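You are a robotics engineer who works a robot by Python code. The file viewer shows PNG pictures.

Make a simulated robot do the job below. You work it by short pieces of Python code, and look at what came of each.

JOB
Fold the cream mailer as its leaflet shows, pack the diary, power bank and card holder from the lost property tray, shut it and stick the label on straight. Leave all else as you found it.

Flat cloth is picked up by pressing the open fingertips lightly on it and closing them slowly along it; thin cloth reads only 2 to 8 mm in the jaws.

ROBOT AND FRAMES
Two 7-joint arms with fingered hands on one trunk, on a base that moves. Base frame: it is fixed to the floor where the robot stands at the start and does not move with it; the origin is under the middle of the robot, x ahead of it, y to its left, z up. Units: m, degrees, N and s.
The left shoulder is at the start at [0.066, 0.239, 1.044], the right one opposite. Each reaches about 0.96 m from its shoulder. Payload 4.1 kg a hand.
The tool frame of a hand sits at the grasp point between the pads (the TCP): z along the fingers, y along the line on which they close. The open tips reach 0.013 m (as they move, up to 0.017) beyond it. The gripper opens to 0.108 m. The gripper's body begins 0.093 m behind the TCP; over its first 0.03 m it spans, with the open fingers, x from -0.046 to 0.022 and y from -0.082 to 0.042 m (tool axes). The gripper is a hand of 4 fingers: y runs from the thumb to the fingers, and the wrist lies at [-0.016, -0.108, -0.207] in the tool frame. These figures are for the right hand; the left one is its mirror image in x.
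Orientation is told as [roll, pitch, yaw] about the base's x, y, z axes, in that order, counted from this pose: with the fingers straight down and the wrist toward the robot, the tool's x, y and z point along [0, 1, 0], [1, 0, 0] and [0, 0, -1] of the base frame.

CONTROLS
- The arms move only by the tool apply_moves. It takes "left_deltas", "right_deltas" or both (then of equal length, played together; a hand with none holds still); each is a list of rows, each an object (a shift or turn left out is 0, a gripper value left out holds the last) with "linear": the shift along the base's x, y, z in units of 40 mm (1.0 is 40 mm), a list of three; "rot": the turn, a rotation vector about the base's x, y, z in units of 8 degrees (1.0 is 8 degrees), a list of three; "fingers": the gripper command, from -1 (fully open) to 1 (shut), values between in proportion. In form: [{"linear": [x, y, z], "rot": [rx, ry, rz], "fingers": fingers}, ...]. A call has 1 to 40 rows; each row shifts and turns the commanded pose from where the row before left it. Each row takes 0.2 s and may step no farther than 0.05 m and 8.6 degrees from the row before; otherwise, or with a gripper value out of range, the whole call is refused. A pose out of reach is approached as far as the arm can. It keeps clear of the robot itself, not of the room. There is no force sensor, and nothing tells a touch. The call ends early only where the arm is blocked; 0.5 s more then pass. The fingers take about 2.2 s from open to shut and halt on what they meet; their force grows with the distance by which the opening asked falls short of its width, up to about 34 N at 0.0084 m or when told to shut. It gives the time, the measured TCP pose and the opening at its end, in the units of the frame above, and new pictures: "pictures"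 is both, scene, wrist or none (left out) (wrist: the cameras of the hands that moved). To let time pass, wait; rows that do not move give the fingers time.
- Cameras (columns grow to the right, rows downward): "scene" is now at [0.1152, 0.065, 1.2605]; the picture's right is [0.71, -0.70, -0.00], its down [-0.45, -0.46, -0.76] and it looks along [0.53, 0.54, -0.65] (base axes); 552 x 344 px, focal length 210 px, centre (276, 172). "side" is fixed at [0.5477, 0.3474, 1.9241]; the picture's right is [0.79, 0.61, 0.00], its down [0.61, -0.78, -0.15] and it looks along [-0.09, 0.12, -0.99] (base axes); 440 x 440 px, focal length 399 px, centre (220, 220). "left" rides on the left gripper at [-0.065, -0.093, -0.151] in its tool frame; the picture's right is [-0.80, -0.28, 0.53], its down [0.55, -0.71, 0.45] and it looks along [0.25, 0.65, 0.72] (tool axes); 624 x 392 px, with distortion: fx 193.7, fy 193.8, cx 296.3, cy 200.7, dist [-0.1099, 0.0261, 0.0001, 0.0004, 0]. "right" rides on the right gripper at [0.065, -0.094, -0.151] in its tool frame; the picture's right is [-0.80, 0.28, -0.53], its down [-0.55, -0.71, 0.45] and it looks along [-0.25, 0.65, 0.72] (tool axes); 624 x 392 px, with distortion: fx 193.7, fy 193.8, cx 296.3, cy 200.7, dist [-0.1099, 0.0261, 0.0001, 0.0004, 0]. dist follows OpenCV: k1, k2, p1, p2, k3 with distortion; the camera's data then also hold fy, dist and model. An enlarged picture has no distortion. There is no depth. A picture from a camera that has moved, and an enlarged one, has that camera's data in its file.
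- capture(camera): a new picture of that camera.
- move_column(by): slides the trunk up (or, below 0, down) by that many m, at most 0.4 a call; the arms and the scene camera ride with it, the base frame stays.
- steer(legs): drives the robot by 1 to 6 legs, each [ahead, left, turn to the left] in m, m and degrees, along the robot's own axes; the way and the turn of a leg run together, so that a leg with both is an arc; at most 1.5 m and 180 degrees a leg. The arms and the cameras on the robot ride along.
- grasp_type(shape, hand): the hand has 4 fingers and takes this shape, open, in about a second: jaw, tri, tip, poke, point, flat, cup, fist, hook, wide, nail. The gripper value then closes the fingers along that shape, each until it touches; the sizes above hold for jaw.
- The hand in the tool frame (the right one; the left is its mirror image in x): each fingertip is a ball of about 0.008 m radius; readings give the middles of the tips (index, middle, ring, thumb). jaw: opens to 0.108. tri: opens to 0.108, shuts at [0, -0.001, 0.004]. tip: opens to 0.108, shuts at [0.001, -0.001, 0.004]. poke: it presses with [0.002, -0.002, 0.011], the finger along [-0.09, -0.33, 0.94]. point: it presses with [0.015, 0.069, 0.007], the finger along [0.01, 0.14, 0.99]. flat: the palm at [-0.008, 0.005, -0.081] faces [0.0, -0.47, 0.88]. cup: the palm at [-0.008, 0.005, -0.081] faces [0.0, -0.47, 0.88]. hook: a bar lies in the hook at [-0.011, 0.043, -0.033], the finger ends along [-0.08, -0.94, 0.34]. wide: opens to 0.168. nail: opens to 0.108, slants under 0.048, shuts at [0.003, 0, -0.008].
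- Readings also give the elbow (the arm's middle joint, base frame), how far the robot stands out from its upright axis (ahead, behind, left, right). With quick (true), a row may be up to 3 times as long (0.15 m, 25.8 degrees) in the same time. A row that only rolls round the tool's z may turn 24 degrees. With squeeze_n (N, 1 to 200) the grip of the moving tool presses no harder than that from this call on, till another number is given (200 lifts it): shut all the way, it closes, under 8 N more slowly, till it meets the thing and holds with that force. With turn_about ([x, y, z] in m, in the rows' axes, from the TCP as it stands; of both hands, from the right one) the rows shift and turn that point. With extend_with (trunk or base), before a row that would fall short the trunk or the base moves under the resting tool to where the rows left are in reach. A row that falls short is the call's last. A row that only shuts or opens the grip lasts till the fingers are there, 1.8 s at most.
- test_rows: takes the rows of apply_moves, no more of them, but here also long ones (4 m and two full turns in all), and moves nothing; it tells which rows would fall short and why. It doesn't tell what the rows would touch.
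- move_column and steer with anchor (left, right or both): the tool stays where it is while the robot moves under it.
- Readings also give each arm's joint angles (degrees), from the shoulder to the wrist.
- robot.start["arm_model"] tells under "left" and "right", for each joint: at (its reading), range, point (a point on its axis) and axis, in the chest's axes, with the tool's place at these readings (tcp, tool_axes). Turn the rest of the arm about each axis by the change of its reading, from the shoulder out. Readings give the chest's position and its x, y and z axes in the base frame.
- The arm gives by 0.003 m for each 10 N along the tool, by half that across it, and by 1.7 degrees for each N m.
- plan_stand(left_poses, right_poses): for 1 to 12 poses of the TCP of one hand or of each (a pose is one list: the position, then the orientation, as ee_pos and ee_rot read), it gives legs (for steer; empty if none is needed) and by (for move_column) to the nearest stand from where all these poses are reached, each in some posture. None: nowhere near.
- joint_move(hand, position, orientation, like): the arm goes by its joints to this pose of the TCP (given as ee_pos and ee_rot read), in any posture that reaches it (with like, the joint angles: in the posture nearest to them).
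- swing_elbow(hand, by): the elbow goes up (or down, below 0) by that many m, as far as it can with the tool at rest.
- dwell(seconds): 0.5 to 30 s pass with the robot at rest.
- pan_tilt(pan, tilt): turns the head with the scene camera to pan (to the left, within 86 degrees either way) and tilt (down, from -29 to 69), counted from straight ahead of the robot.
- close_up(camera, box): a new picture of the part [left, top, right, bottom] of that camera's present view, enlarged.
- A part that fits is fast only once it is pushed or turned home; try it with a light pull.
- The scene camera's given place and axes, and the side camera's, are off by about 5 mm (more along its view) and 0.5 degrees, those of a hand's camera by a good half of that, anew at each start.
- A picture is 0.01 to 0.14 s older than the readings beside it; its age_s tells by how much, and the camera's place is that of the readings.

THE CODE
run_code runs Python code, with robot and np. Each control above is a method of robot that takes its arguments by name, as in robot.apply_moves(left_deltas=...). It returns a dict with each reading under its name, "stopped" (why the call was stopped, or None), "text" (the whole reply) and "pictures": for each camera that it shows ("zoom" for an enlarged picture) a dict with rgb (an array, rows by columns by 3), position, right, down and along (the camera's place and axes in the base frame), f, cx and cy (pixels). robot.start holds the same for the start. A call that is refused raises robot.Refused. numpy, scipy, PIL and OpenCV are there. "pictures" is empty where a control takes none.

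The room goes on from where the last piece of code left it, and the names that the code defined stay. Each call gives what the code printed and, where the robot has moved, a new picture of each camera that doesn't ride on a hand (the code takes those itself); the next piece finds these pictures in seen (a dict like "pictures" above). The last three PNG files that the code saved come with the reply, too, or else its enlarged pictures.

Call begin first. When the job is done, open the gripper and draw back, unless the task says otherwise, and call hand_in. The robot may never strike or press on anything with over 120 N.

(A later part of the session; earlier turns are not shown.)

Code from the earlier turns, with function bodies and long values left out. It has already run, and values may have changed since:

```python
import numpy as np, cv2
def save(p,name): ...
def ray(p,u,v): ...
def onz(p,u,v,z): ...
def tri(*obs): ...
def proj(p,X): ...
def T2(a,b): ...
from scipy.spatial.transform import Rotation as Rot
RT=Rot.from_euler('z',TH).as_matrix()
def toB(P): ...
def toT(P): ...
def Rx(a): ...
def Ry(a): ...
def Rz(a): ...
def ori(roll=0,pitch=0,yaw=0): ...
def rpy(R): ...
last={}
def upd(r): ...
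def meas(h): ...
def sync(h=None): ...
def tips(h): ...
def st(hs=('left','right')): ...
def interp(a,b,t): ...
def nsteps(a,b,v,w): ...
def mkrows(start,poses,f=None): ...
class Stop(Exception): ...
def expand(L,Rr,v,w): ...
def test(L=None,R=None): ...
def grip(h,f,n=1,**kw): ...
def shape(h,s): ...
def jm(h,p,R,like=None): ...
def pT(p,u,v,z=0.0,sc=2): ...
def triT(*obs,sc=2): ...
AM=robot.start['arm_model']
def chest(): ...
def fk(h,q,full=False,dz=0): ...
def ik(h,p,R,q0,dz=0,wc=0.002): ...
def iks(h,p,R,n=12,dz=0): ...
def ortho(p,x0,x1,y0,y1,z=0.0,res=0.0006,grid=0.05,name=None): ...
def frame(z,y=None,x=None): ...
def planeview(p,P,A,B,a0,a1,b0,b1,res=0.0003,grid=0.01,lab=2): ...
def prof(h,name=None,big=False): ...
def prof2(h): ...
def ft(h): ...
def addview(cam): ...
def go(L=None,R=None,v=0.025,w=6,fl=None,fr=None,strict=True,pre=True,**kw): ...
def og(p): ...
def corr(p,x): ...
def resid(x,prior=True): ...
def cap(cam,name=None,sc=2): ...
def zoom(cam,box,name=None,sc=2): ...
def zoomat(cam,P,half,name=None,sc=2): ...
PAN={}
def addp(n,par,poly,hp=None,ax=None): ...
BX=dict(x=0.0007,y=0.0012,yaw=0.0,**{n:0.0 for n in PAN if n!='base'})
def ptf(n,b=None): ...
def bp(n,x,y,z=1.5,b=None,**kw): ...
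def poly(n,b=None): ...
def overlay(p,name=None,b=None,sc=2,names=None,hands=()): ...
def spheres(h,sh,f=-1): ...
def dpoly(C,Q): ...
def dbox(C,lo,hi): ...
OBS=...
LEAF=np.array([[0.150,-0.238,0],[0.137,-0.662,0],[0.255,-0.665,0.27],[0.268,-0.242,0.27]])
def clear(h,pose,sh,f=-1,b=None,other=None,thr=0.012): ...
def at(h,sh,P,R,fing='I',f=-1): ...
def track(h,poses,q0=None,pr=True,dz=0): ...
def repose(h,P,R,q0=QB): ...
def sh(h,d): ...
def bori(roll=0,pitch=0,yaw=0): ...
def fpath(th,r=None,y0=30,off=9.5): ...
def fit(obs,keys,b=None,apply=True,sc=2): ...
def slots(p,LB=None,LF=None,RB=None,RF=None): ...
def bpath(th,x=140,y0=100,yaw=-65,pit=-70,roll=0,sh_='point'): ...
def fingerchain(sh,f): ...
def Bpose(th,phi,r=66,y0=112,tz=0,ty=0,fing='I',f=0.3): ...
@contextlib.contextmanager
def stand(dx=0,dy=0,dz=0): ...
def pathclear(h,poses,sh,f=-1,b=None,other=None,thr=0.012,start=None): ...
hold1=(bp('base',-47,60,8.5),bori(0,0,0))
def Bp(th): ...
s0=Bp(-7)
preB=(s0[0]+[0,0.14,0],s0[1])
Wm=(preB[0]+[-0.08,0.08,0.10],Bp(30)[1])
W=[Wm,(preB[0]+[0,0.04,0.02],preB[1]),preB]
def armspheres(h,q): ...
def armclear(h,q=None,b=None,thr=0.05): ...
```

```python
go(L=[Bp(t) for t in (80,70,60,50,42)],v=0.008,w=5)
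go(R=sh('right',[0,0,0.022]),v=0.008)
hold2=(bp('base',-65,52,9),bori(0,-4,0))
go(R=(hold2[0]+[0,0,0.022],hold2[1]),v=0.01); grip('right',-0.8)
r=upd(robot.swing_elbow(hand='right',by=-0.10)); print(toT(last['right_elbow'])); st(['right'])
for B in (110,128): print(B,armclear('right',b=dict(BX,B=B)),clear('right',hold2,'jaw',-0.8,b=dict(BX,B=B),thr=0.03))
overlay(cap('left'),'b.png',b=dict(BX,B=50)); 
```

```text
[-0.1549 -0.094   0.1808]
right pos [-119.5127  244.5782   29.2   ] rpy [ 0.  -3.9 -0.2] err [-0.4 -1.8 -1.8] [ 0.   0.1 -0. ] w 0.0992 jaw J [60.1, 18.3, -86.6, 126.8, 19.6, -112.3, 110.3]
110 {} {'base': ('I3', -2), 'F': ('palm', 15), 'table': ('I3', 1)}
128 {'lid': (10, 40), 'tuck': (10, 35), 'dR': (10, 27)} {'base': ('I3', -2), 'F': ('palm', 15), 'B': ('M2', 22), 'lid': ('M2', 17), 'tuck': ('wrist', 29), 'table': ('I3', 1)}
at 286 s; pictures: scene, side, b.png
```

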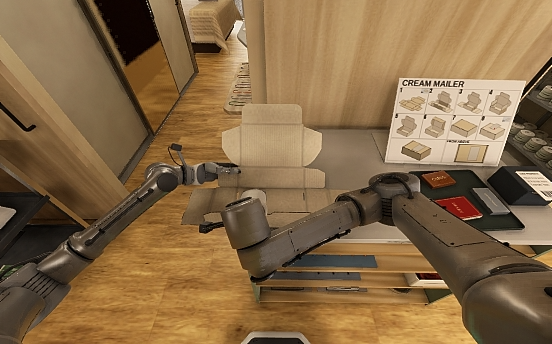

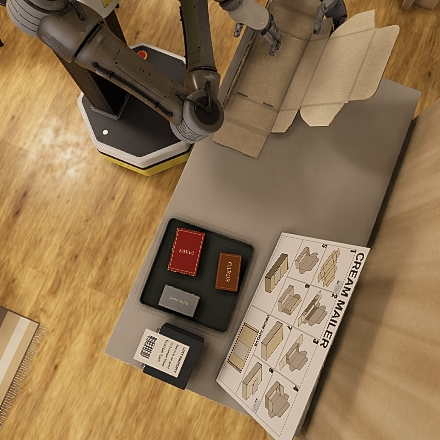

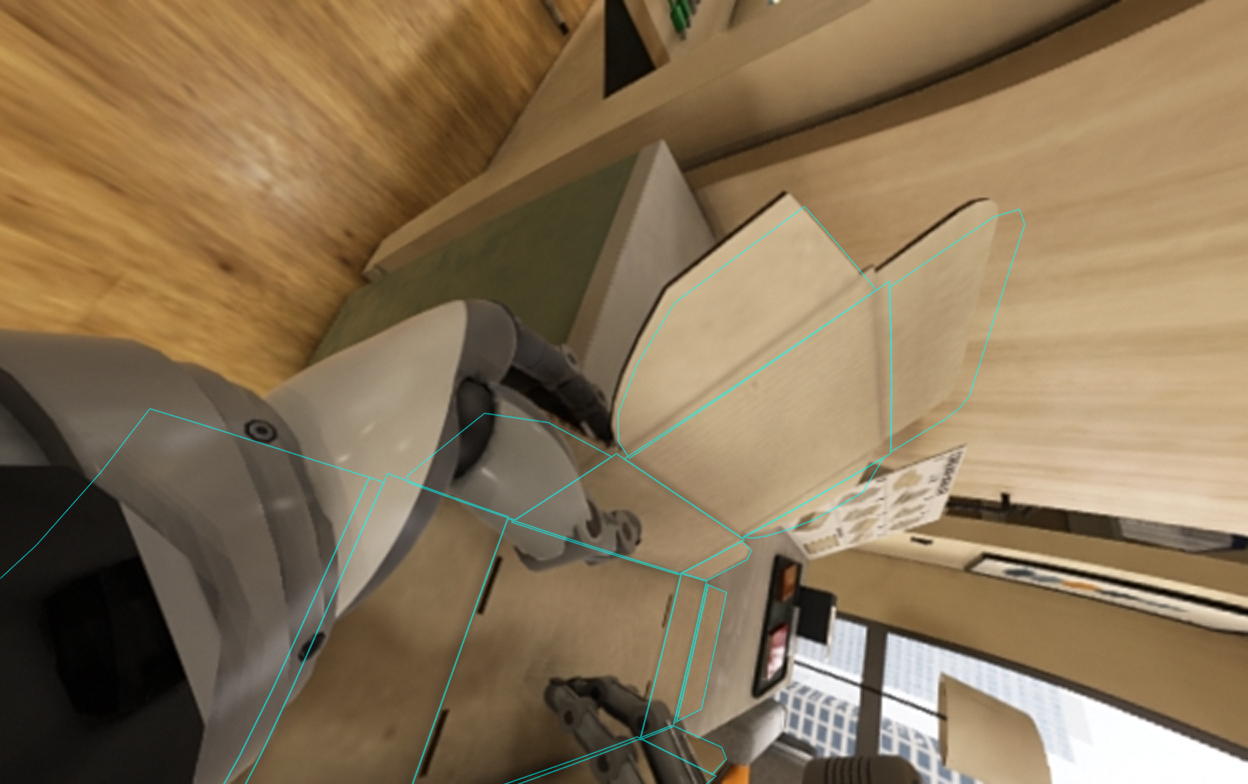

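```python
hold2=(bp('base',-65,52,5.5),bori(0,-4,0))
go(R=hold2,v=0.005); st(['right'])
go(L=[Bp(t) for t in (52,62,72,82,90,97,104,110)],v=0.007,w=4); st()
overlay(cap('left'),'a.png',b=dict(BX,B=110))
go(L=[Bp(t) for t in (115,120,124)],v=0.006,w=4); st()
pL=cap('left'); overlay(pL,'b.png',b=dict(BX,B=124)); overlay(zoomat('scene',[0,0.25,0.1],140),'c.png',b=dict(BX,B=124));
```

```text
right pos [-118.9212  246.3866   10.1   ] rpy [ 0.  -4.9 -0.2] err [0.2 0.  4.6] [-0.  -0.9 -0. ] w 0.0986 jaw J [58.7, 18.2, -89.1, 124.7, 16.4, -110.4, 110.6]
left pos [-20.2192 295.8833  94.4   ] rpy [-79.   -0.5   0.1] err [-0.2 -1.1  1.5] [-0.1 -0.2  0.3] w 0.0375 jaw J [9.2, 46.4, -27.2, 123.3, 66.5, -21.9, 63.0]
right pos [-118.4645  246.1598   10.1   ] rpy [-0.2 -5.4 -0.4] err [ 0.6 -0.2  4.6] [-0.2 -1.4 -0.2] w 0.0991 jaw J [58.8, 18.0, -89.4, 124.6, 15.9, -110.8, 110.7]
left pos [-38.4175 295.6147  86.9   ] rpy [-78.3  -4.   -0.5] err [-1.4 -1.4  1.1] [-0.1 -0.1  0.5] w 0.0375 jaw J [7.3, 47.7, -28.6, 124.5, 67.3, -18.2, 58.0]
right pos [-118.6576  246.2119   10.4   ] rpy [-0.2 -5.4 -0.4] err [ 0.4 -0.2  4.9] [-0.2 -1.4 -0.2] w 0.0994 jaw J [58.8, 18.0, -89.4, 124.6, 15.9, -110.8, 110.7]
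at 294 s; pictures: scene, side, a.png, b.png, c.png
```

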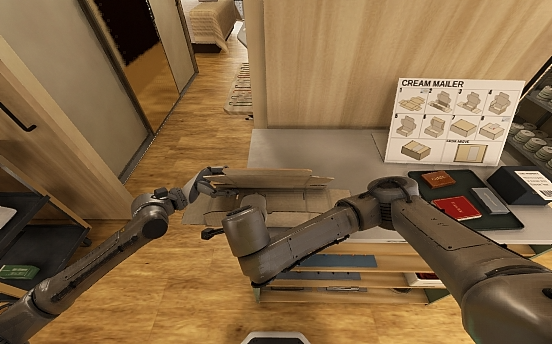

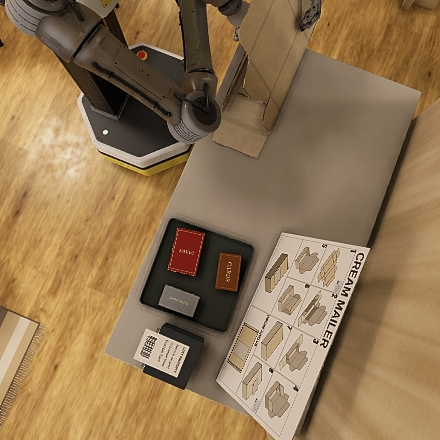

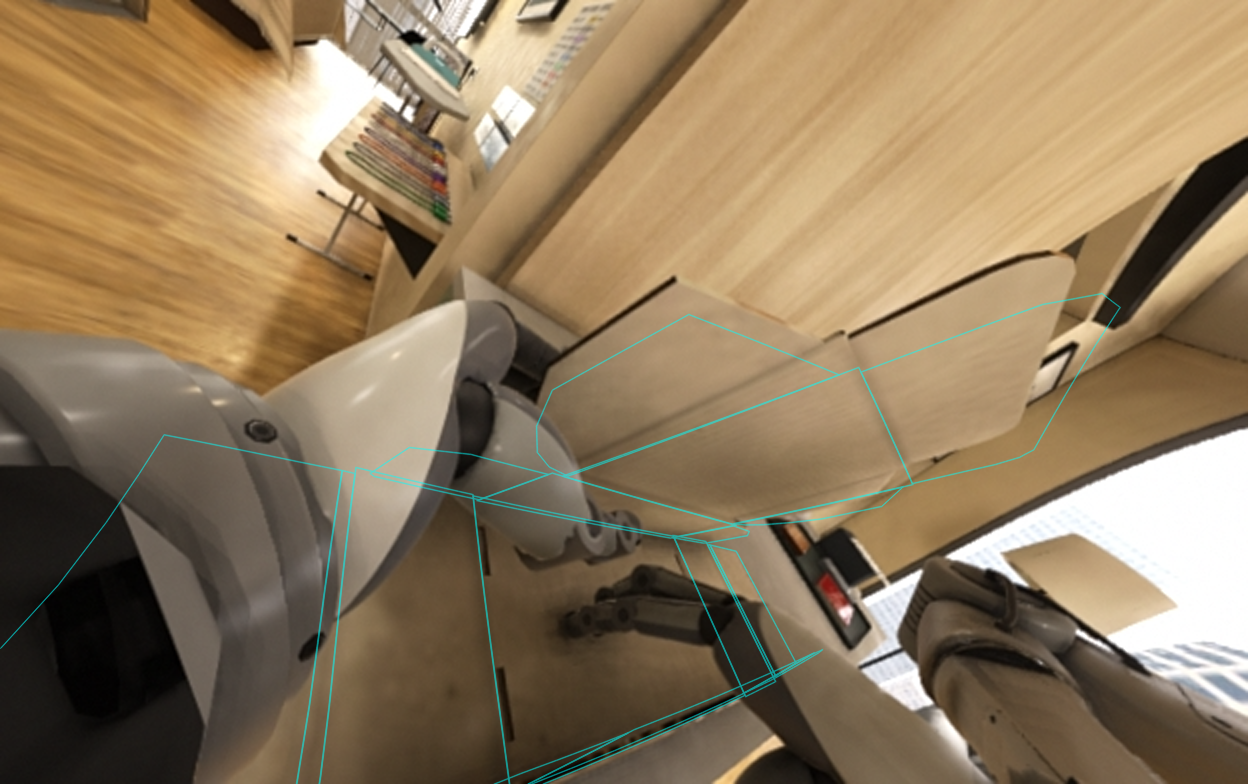

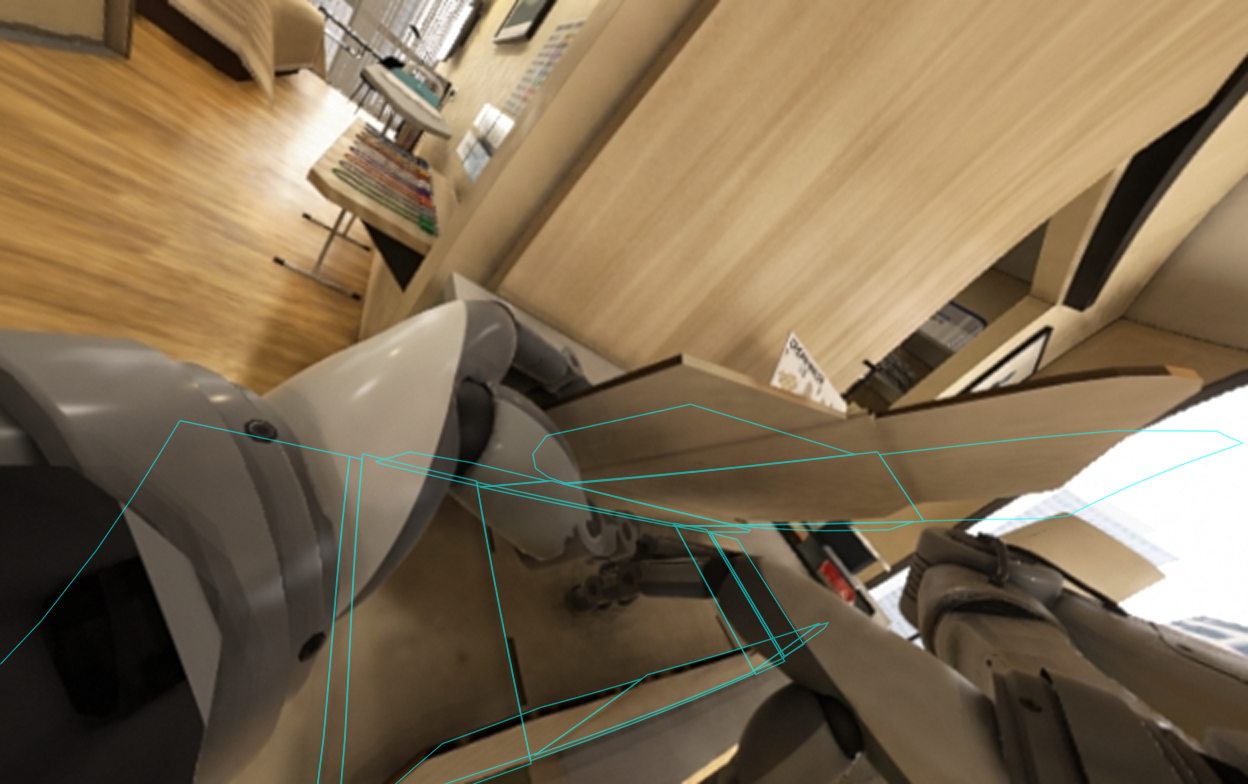

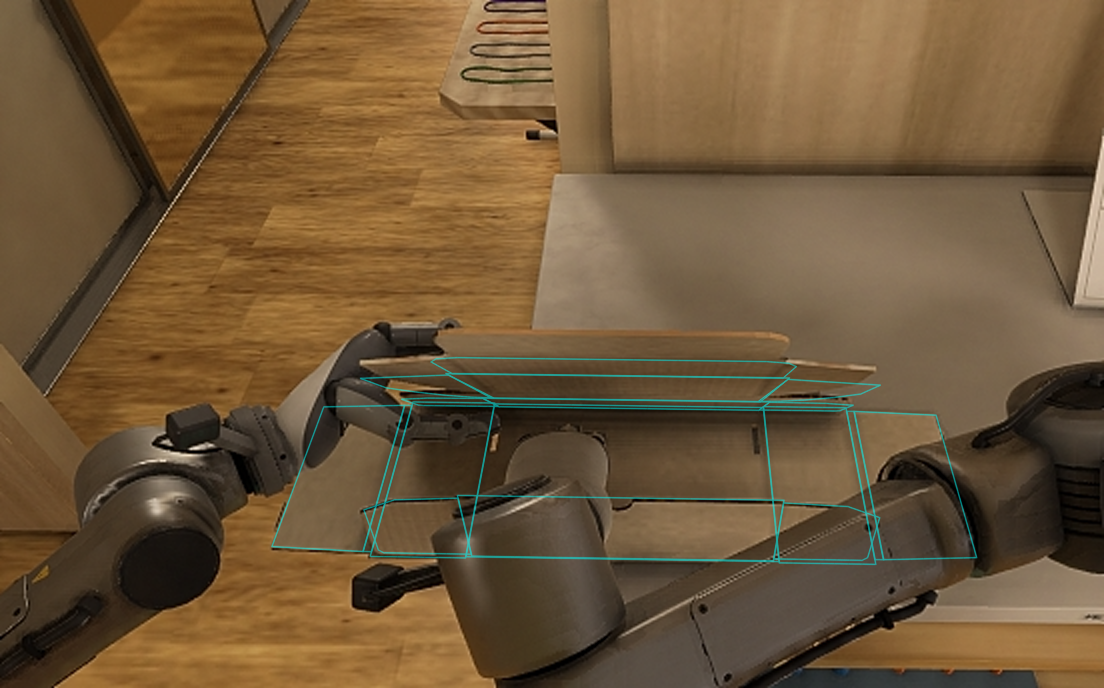

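```python
o=fit([(pL,686,362,'dL',264,171,3),(pL,875,418,'lid',293.5,107,3)],['B'],b=dict(BX,B=120),apply=False)
add=126-o['B']; print(add)
go(L=[Bp(124+add*k/3) for k in (1,2,3)],v=0.005,w=4); st()
pL=cap('left'); overlay(pL,'a.png',b=dict(BX,B=126))
go(L=[Bp(t) for t in (120,110,100,90,82,75)],v=0.007,w=4); upd(robot.dwell(seconds=1))
pL=cap('left'); overlay(pL,'b.png',b=dict(BX,B=90)); p1=zoomat('scene',[0,0.25,0.1],140); overlay(p1,'c.png',b=dict(BX,B=90));
```

```text
{'B': 120.8803} res [ 2.9  3.3 -5.1 -2.5]
5.119724147872759
left pos [-43.5912 295.2499  83.7   ] rpy [-77.8  -5.   -0.8] err [-0.9 -1.8  1.3] [ 0.2 -0.1  0.4] w 0.0375 jaw J [6.6, 48.4, -29.3, 125.0, 67.8, -16.9, 56.3]
right pos [-118.6316  246.3084   10.4   ] rpy [-0.2 -5.4 -0.4] err [ 0.4 -0.1  4.9] [-0.2 -1.4 -0.2] w 0.0993 jaw J [58.8, 18.0, -89.4, 124.6, 15.9, -110.8, 110.7]
at 299 s; pictures: scene, side, a.png, b.png, c.png
```

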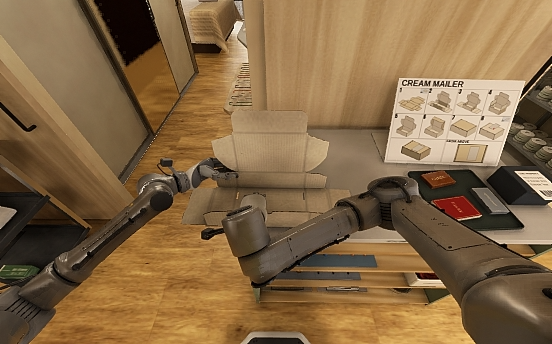

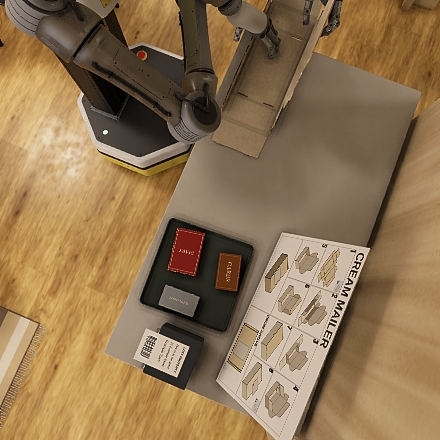

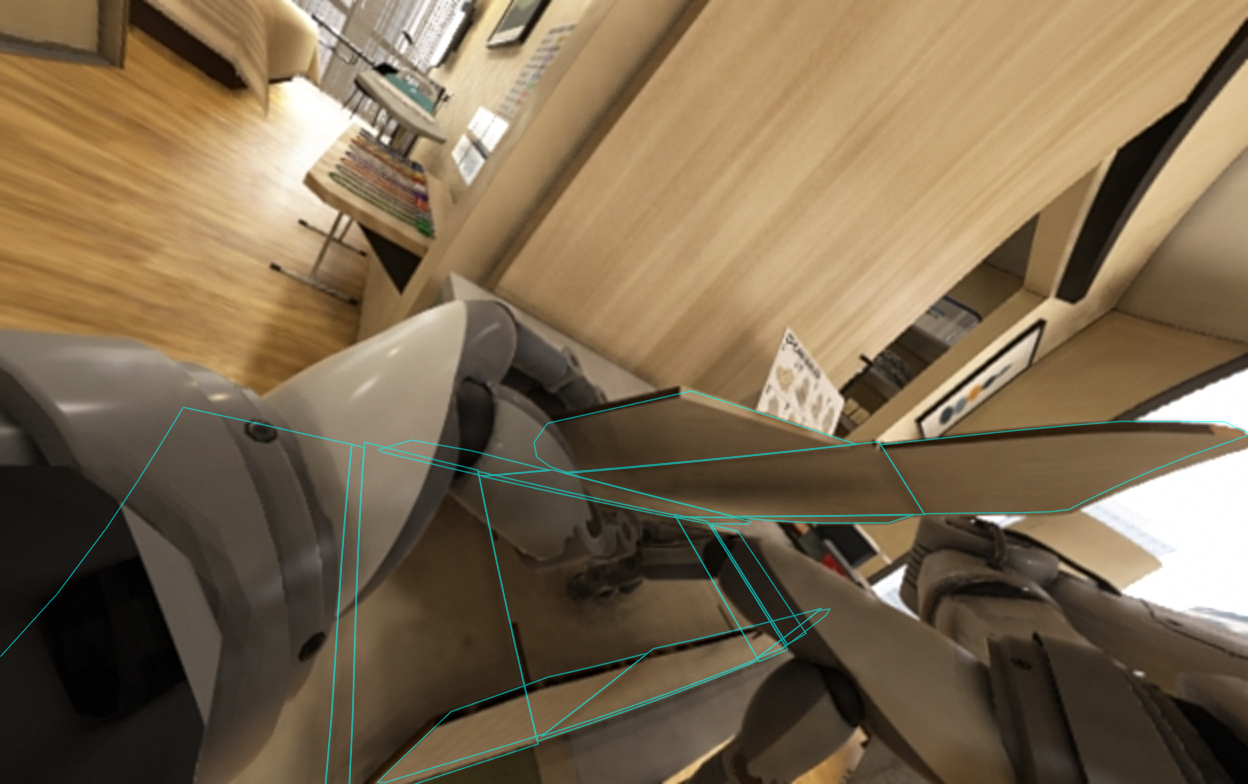

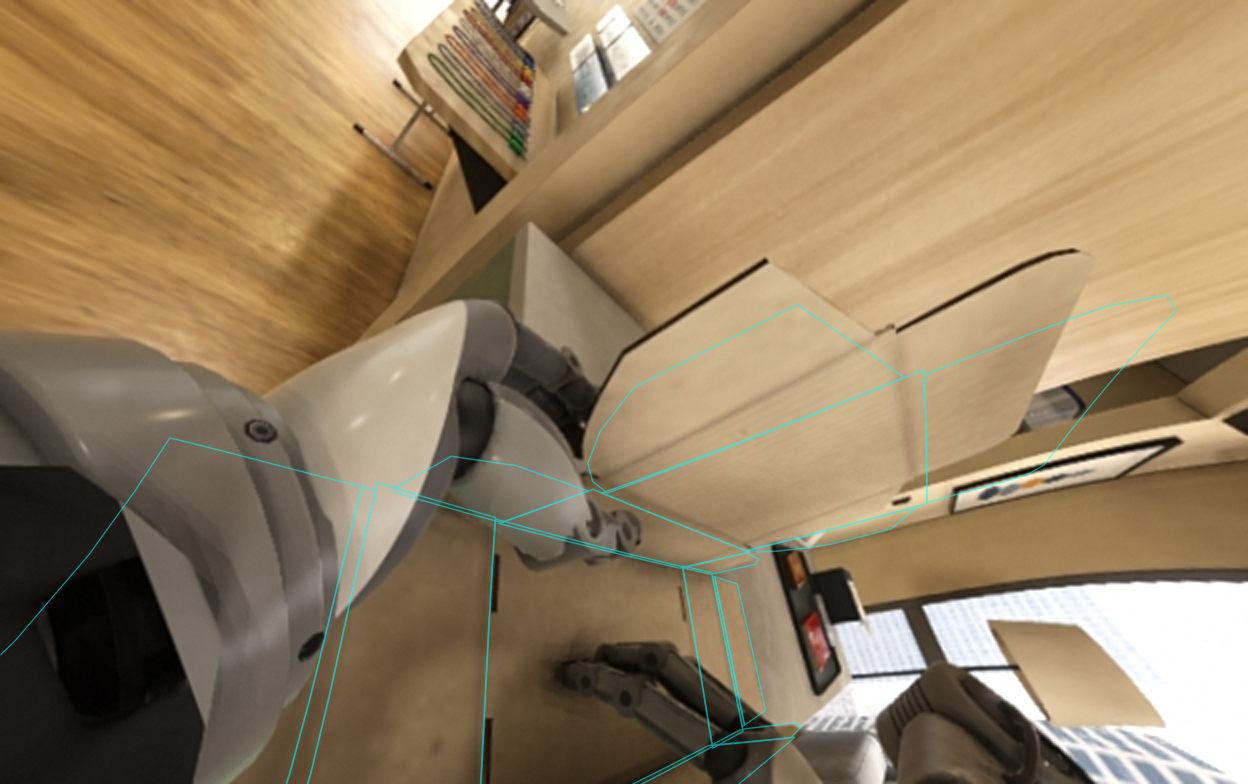

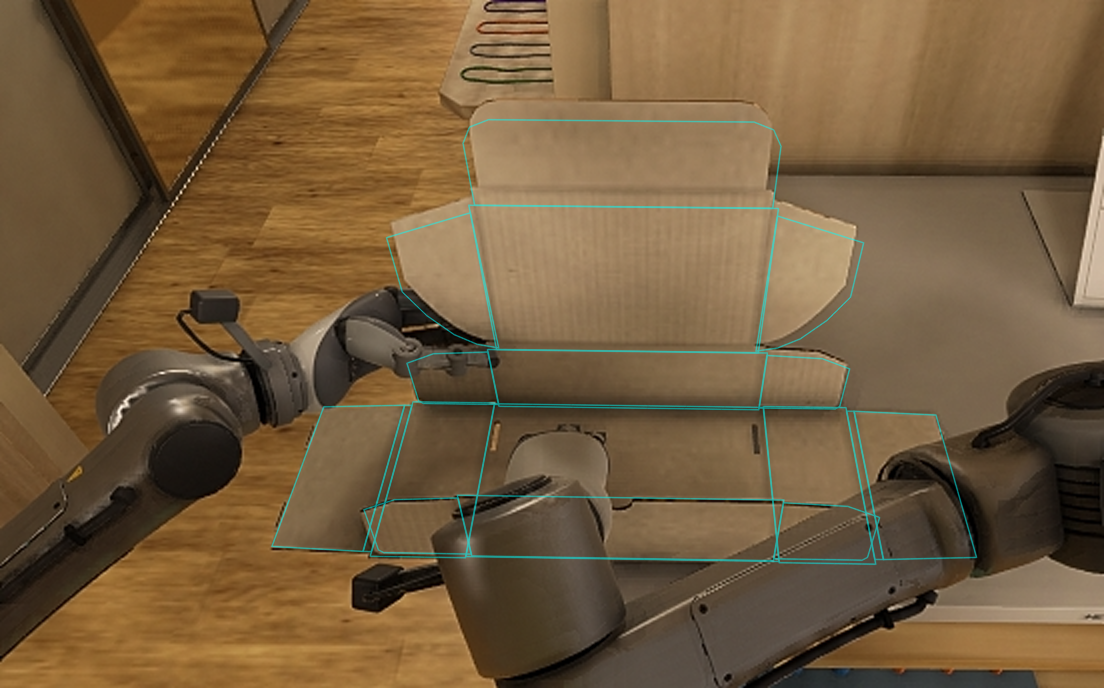

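```python
o=fit([(pL,768,263,'dL',264,171,3),(pL,895,333,'lid',293.5,107,3),(pL,624,354,'dL',211,171,3),(p1,848,364,'eBR',130,-184.5,3),(p1,773,191,'lid',293.5,-107,3),(p1,474,188,'lid',293.5,107,3)],['B','lid'],b=dict(BX,B=85),apply=False)
print(clear('left',Bp(135),'jaw',0.3,b=dict(BX,B=132),other=('right',meas('right'),'jaw',-0.8)),clear('right',meas('right'),'jaw',-0.8,b=dict(BX,B=133),thr=0.03),armclear('right',b=dict(BX,B=133)))
```

```text
{'B': 81.0166, 'lid': 5.6556} res [ 2.2  1.8 -2.2 -2.2  2.  -0.4 -0.5 -2.9  2.3  1.1 -0.7  1. ]
{'B': ('R3', -3), 'lid': ('R3', -1), 'dL': ('R3', 1), 'eBL': ('R3', -1)} {'base': ('I3', 1), 'F': ('palm', 16), 'B': ('M2', 19), 'lid': ('palm', 6), 'tuck': ('wrist', 10), 'table': ('I3', 4)} {'lid': (10, 36), 'tuck': (19, 23), 'dR': (10, 20)}
at 299 s; pictures: none, as the robot has not moved
```

```python
BX.update(B=81,lid=5)
go(R=sh('right',[0,0,0.015]),v=0.008)
hold2=(bp('base',-72,48,4.5),bori(0,-5,0))
go(R=(hold2[0]+[0,0,0.015],hold2[1]),v=0.008); go(R=hold2,v=0.005); st(['right'])
print(clear('right',meas('right'),'jaw',-0.8,b=dict(BX,B=131),thr=0.03),armclear('right',b=dict(BX,B=131)))
def Bp2(th): return Bpose(th,np.interp(th,[90,137],[87,100]),63,108,np.interp(th,[90,137],[10,14]),0,'R')
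print(clear('left',Bp2(133),'jaw',0.3,b=dict(BX,B=133),other=('right',meas('right'),'jaw',-0.8)))
go(L=[Bp2(t) for t in (85,95,105,115,122,128,134)],v=0.007,w=4); st()
pL=cap('left'); overlay(pL,'a.png',b=dict(BX,B=130))
go(L=[Bp2(t) for t in (125,115,105,95,85,76)],v=0.007,w=4); upd(robot.dwell(seconds=1))
pL=cap('left'); overlay(pL,'b.png',b=dict(BX,B=89)); p1=zoomat('scene',[0,0.25,0.1],140); overlay(p1,'c.png',b=dict(BX,B=89));
```

```text
right pos [-126.5744  241.8227    8.7   ] rpy [ 0.  -6.1 -0.3] err [-0.5 -0.6  4.2] [-0.  -1.1 -0.1] w 0.0994 jaw J [58.4, 18.1, -90.6, 125.8, 14.7, -111.8, 111.6]
{'base': ('I3', 0), 'F': ('palm', 13), 'B': ('M2', 28), 'lid': ('palm', 11), 'tuck': ('wrist', 11), 'table': ('I3', 3)} {'lid': (10, 38), 'tuck': (19, 25), 'dR': (10, 21)}
{'B': ('R3', 0), 'lid': ('R3', 4), 'dL': ('T1', 2), 'eBL': ('R3', 2)}
left pos [-46.4247 295.4966  77.2   ] rpy [-75.9  -9.2  -2.2] err [ 0.6 -1.4  2.4] [ 0.2 -0.3  0.2] w 0.0375 jaw J [7.8, 51.1, -32.4, 124.4, 72.1, -12.4, 48.5]
right pos [-126.5039  241.7001    8.1   ] rpy [-0.2 -6.6 -0.3] err [-0.4 -0.7  3.6] [-0.2 -1.6 -0.1] w 0.0996 jaw J [58.6, 18.1, -90.7, 125.8, 14.4, -111.9, 111.6]
at 309 s; pictures: scene, side, a.png, b.png, c.png
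```

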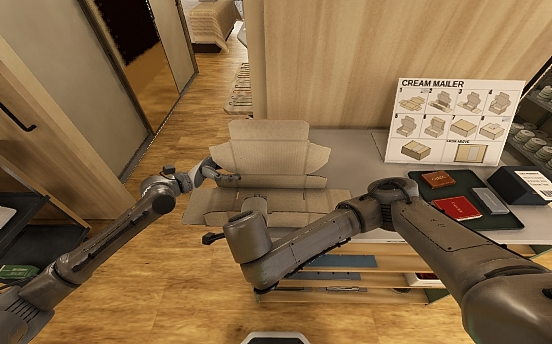

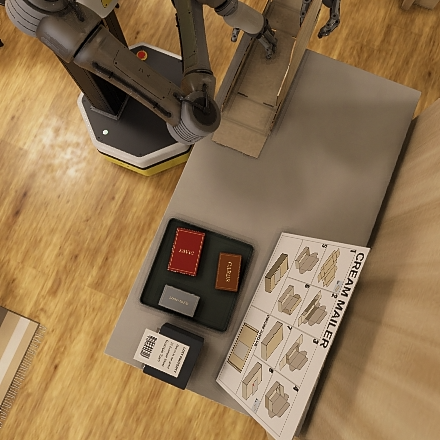

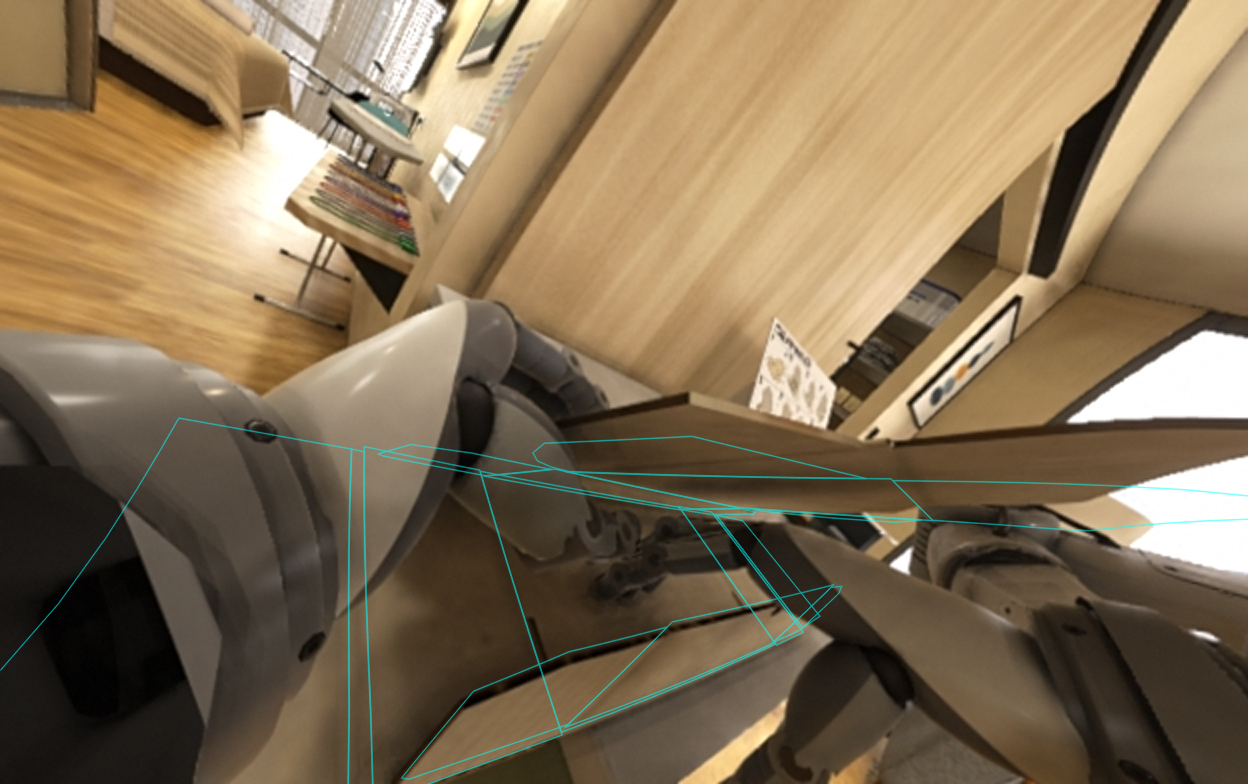

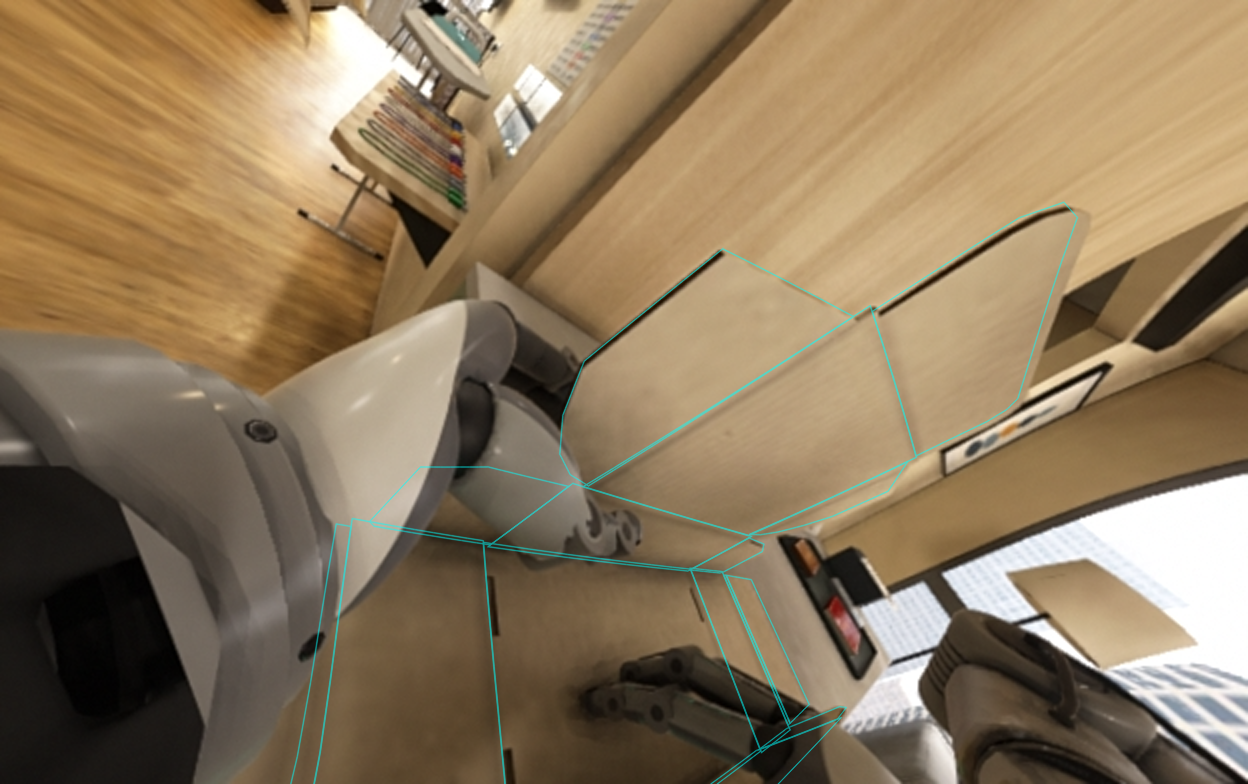

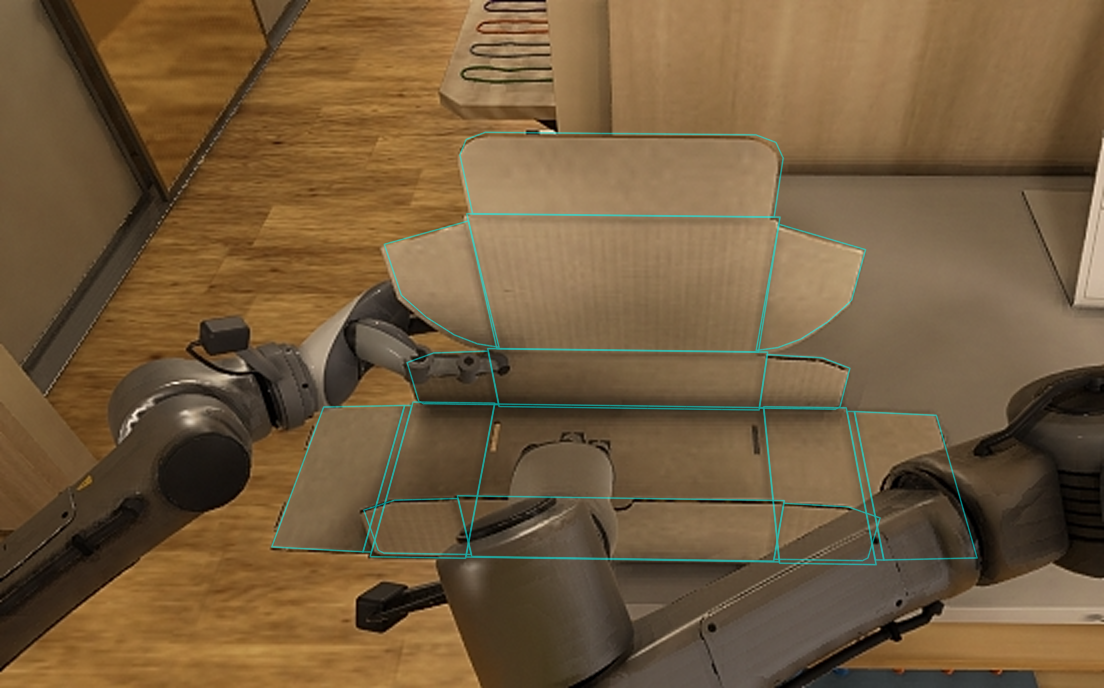

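```python
BX.update(B=90.5,lid=4)
go(L=sh('left',[0.0,0.13,0.02]),v=0.015)
go(R=sh('right',[0,0,0.015]),v=0.008)
hold3=(bp('base',-62,15,8),bori(0,-3,10))
go(R=(hold3[0]+[0,0,0.015],hold3[1]),v=0.01); go(R=hold3,v=0.005); st()
def Ep(h,w,al,r=57,z=44,yaw=None,pit=None):
    s=1 if h=='left' else -1; t=1 if w=='B' else -1; n='e'+w+('L' if s>0 else 'R')
    if yaw is None: yaw=np.interp(al,[0,60,128],[-92,-85,-55] if w=='B' else [-45,-70,-95])
    if pit is None: pit=np.interp(al,[0,60,128],[-25,-22,-12] if w=='B' else [-15,-12,-5])
    return at(h,'point',bp(n,t*(75+z),s*(114.5+r),-8,**{n:al}),bori(0,pit,yaw*s))
for w in 'BF':
    for al in (-15,0,30,60,90,110,130):
        print(w,al,clear('left',Ep('left',w,al),'point',b=dict(BX,**{'e'+w+'L':max(0,al)},**({'eBL':90} if w=='F' else {})),other=('right',hold3,'jaw',-0.8)))
track('left',[Ep('left','B',-15),Ep('left','B',60),Ep('left','B',128),Ep('left','F',-15),Ep('left','F',128)]);
```

```text
left pos [ 19.1525 425.295  108.5   ] rpy [-79.9   3.    0.4] err [-0.5 -1.8  0.5] [0.1 0.  0.1] w 0.0374 jaw J [9.9, 55.0, -11.9, 110.1, 110.0, -33.3, 33.7]
right pos [-117.3819  209.0981   10.1   ] rpy [ 0.1 -3.8  9.7] err [-1.2 -0.3  2.1] [ 0.2 -0.8 -0.1] w 0.099 jaw J [59.4, 28.1, -90.8, 131.2, 15.0, -100.0, 103.6]
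B -15 {}
B 0 {'eBL': ('I3', 0)}
B 30 {'eBL': ('I3', 0)}
B 60 {'eBL': ('I3', 0)}
B 90 {'eBL': ('I3', 0)}
B 110 {'eBL': ('I3', 0)}
B 130 {'eBL': ('I3', 0)}
F -15 {}
F 0 {'eFL': ('I3', 0)}
F 30 {'eFL': ('I3', 0)}
F 60 {'eFL': ('I3', 0)}
F 90 {'eFL': ('I3', 0), 'eBL': ('I3', 12)}
F 110 {'eFL': ('I3', 0), 'eBL': ('I2', 11)}
F 130 {'eFL': ('I3', 0), 'eBL': ('R2', 3)}
[0.062 0.422 0.017] [  0. -25. -92.] [ 40.  46. -26.  75. 116. -81. -75.] minmargin 33 err 0.0 elb [-0.25  0.65  0.18]
[-0.014  0.409  0.02 ] [  0. -22. -85.] [ 25.  53. -21. 102. 109. -69. -59.] minmargin 42 err 0.0 elb [-0.34  0.7   0.16]
[-0.056  0.344  0.031] [  0. -12. -55.] [ 27.  63. -46. 131.  52. -43.  12.] minmargin 13 err 0.0 elb [-0.36  0.73  0.21]
[-0.184  0.419  0.03 ] [  0. -15. -45.] [ 37.  94. -89. 135. -40. -15. 103.] minmargin 9 err 0.0 elb [-0.43  0.79  0.38]
[-0.053  0.347  0.035] [  0.  -5. -95.] [ 59.  65. -77.  95. -55.  50. 104.] minmargin 21 err 0.0 elb [-0.25  0.7   0.31]
at 314 s; pictures: scene, side
```

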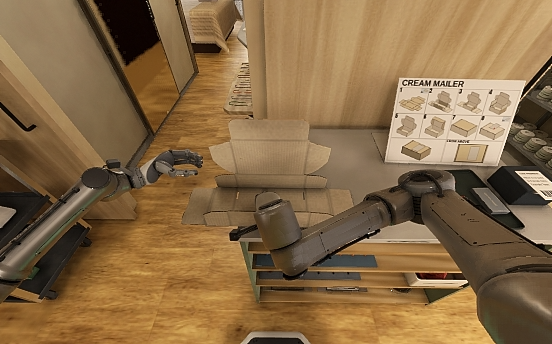

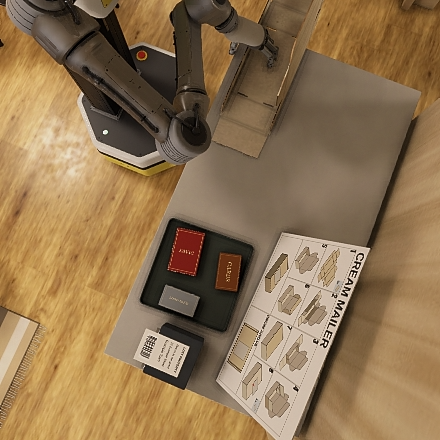

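```python
go(L=sh('left',[0.0,0.06,0.03]),v=0.02); shape('left','point')
e0=Ep('left','B',-18); W=[(e0[0]+[0.0,0.08,0.04],e0[1]),e0]
print(pathclear('left',W,'point',thr=0.02)); go(L=W,v=0.02)
go(L=[Ep('left','B',a) for a in list(range(0,121,10))+[122]],v=0.008,w=4); st()
overlay(zoomat('scene',[-0.03,0.3,0.03],70),'a.png',b=dict(BX,eBL=122))
go(L=[Ep('left','B',a) for a in (110,100,90,80,70,60)],v=0.01,w=5)
p1=zoomat('scene',[-0.03,0.3,0.03],70); overlay(p1,'b.png',b=dict(BX,eBL=88)); p2=zoomat('right',[-0.03,0.3,0.03],110); overlay(p2,'c.png',b=dict(BX,eBL=88));
```

```text
{'eBL': ('I3', 17, 1)}
left pos [-55.1487 349.535   30.    ] rpy [ -0.2 -13.  -57.3] err [ 0.1 -1.   0.1] [-0.2  0.1  0.5] w 0.1036 point J [12.1, 37.4, -15.9, 130.5, 58.3, -72.6, -11.5]
right pos [-116.6172  208.4775   11.8   ] rpy [-0.3 -3.9  9.9] err [-0.4 -0.9  3.8] [-0.1 -0.9  0.1] w 0.0978 jaw J [59.5, 27.8, -90.9, 130.9, 15.1, -100.1, 103.4]
at 332 s; pictures: scene, side, a.png, b.png, c.png
```

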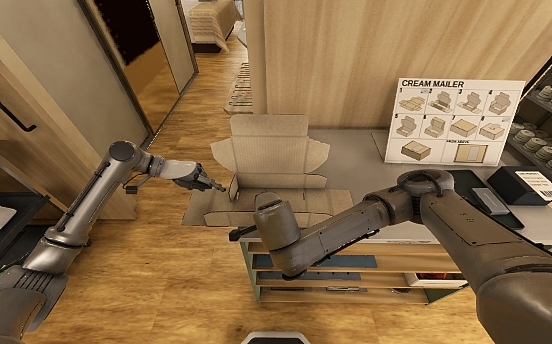

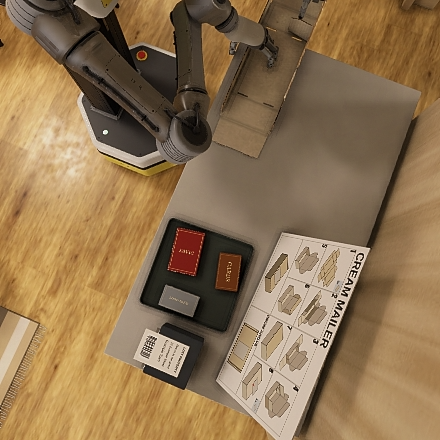

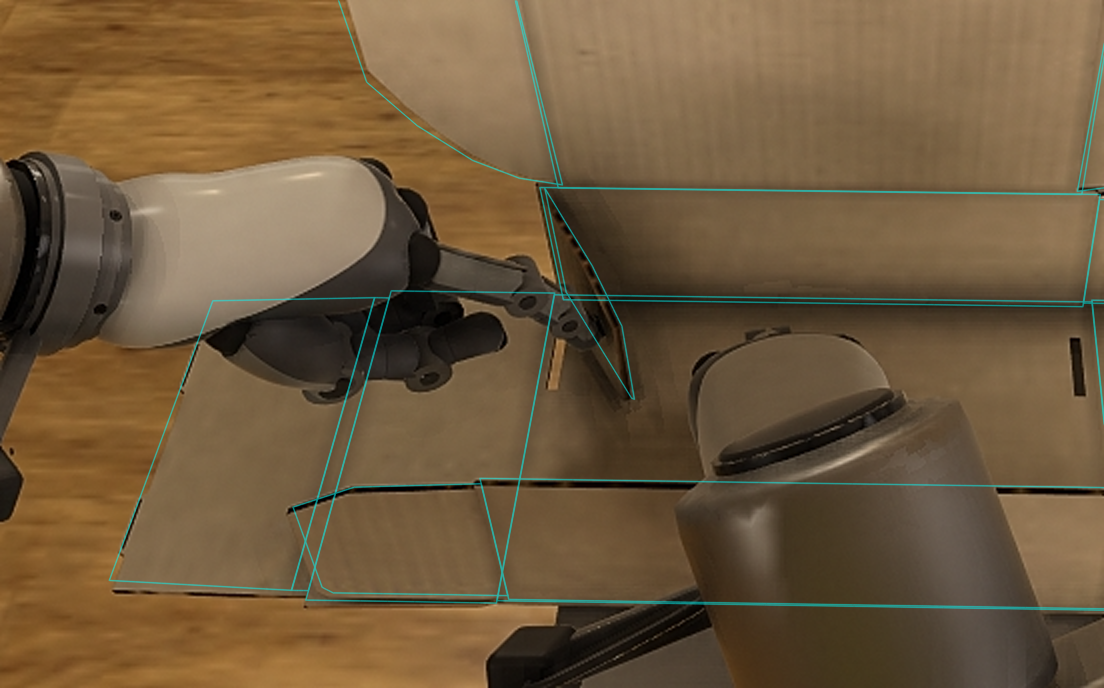

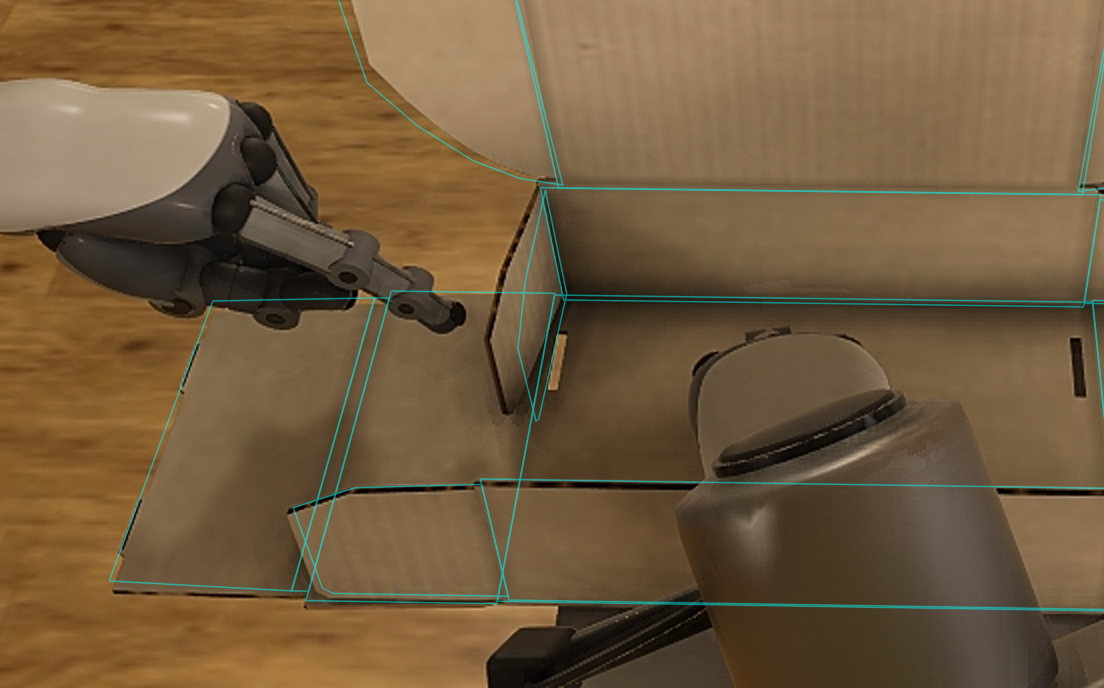

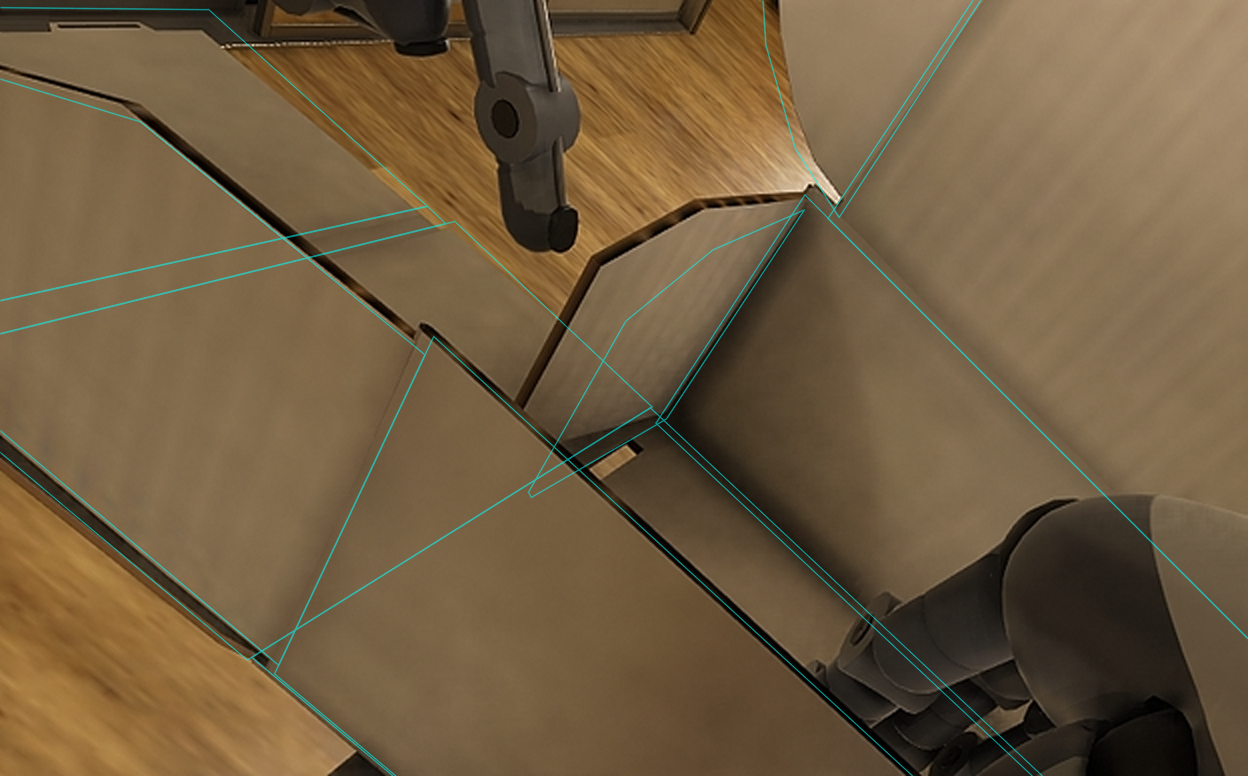

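```python
o=fit([(p2,600,266,'eBL',130,184.5,3),(p2,700,210,'eBL',142,160,3),(p1,493,340,'eBL',130,184.5,3),(p1,510,410,'eBL',81,184.5,3),(p2,840,202,'dL',150,107,3)],['eBL','B'],b=dict(BX,eBL=80))
tgt=122+89-o['eBL']; print(tgt)
go(L=[Ep('left','B',a) for a in (75,90,100,110,120,(120+tgt)/2,tgt)],v=0.008,w=4)
go(L=[Ep('left','B',a) for a in (120,110,100,90,80,65)],v=0.01,w=5)
p1=zoomat('scene',[-0.03,0.3,0.03],70); overlay(p1,'b.png',b=dict(BX,eBL=89)); p2=zoomat('right',[-0.03,0.3,0.03],110); overlay(p2,'c.png',b=dict(BX,eBL=89));
```

```text
{'eBL': 79.3297, 'B': 87.8349} res [ 0.9 -1.2  0.3  3.8 -2.3 -4.6 -0.8  3.1 -2.7  6.6]
131.67030845404122
at 338 s; pictures: scene, side, b.png, c.png
```

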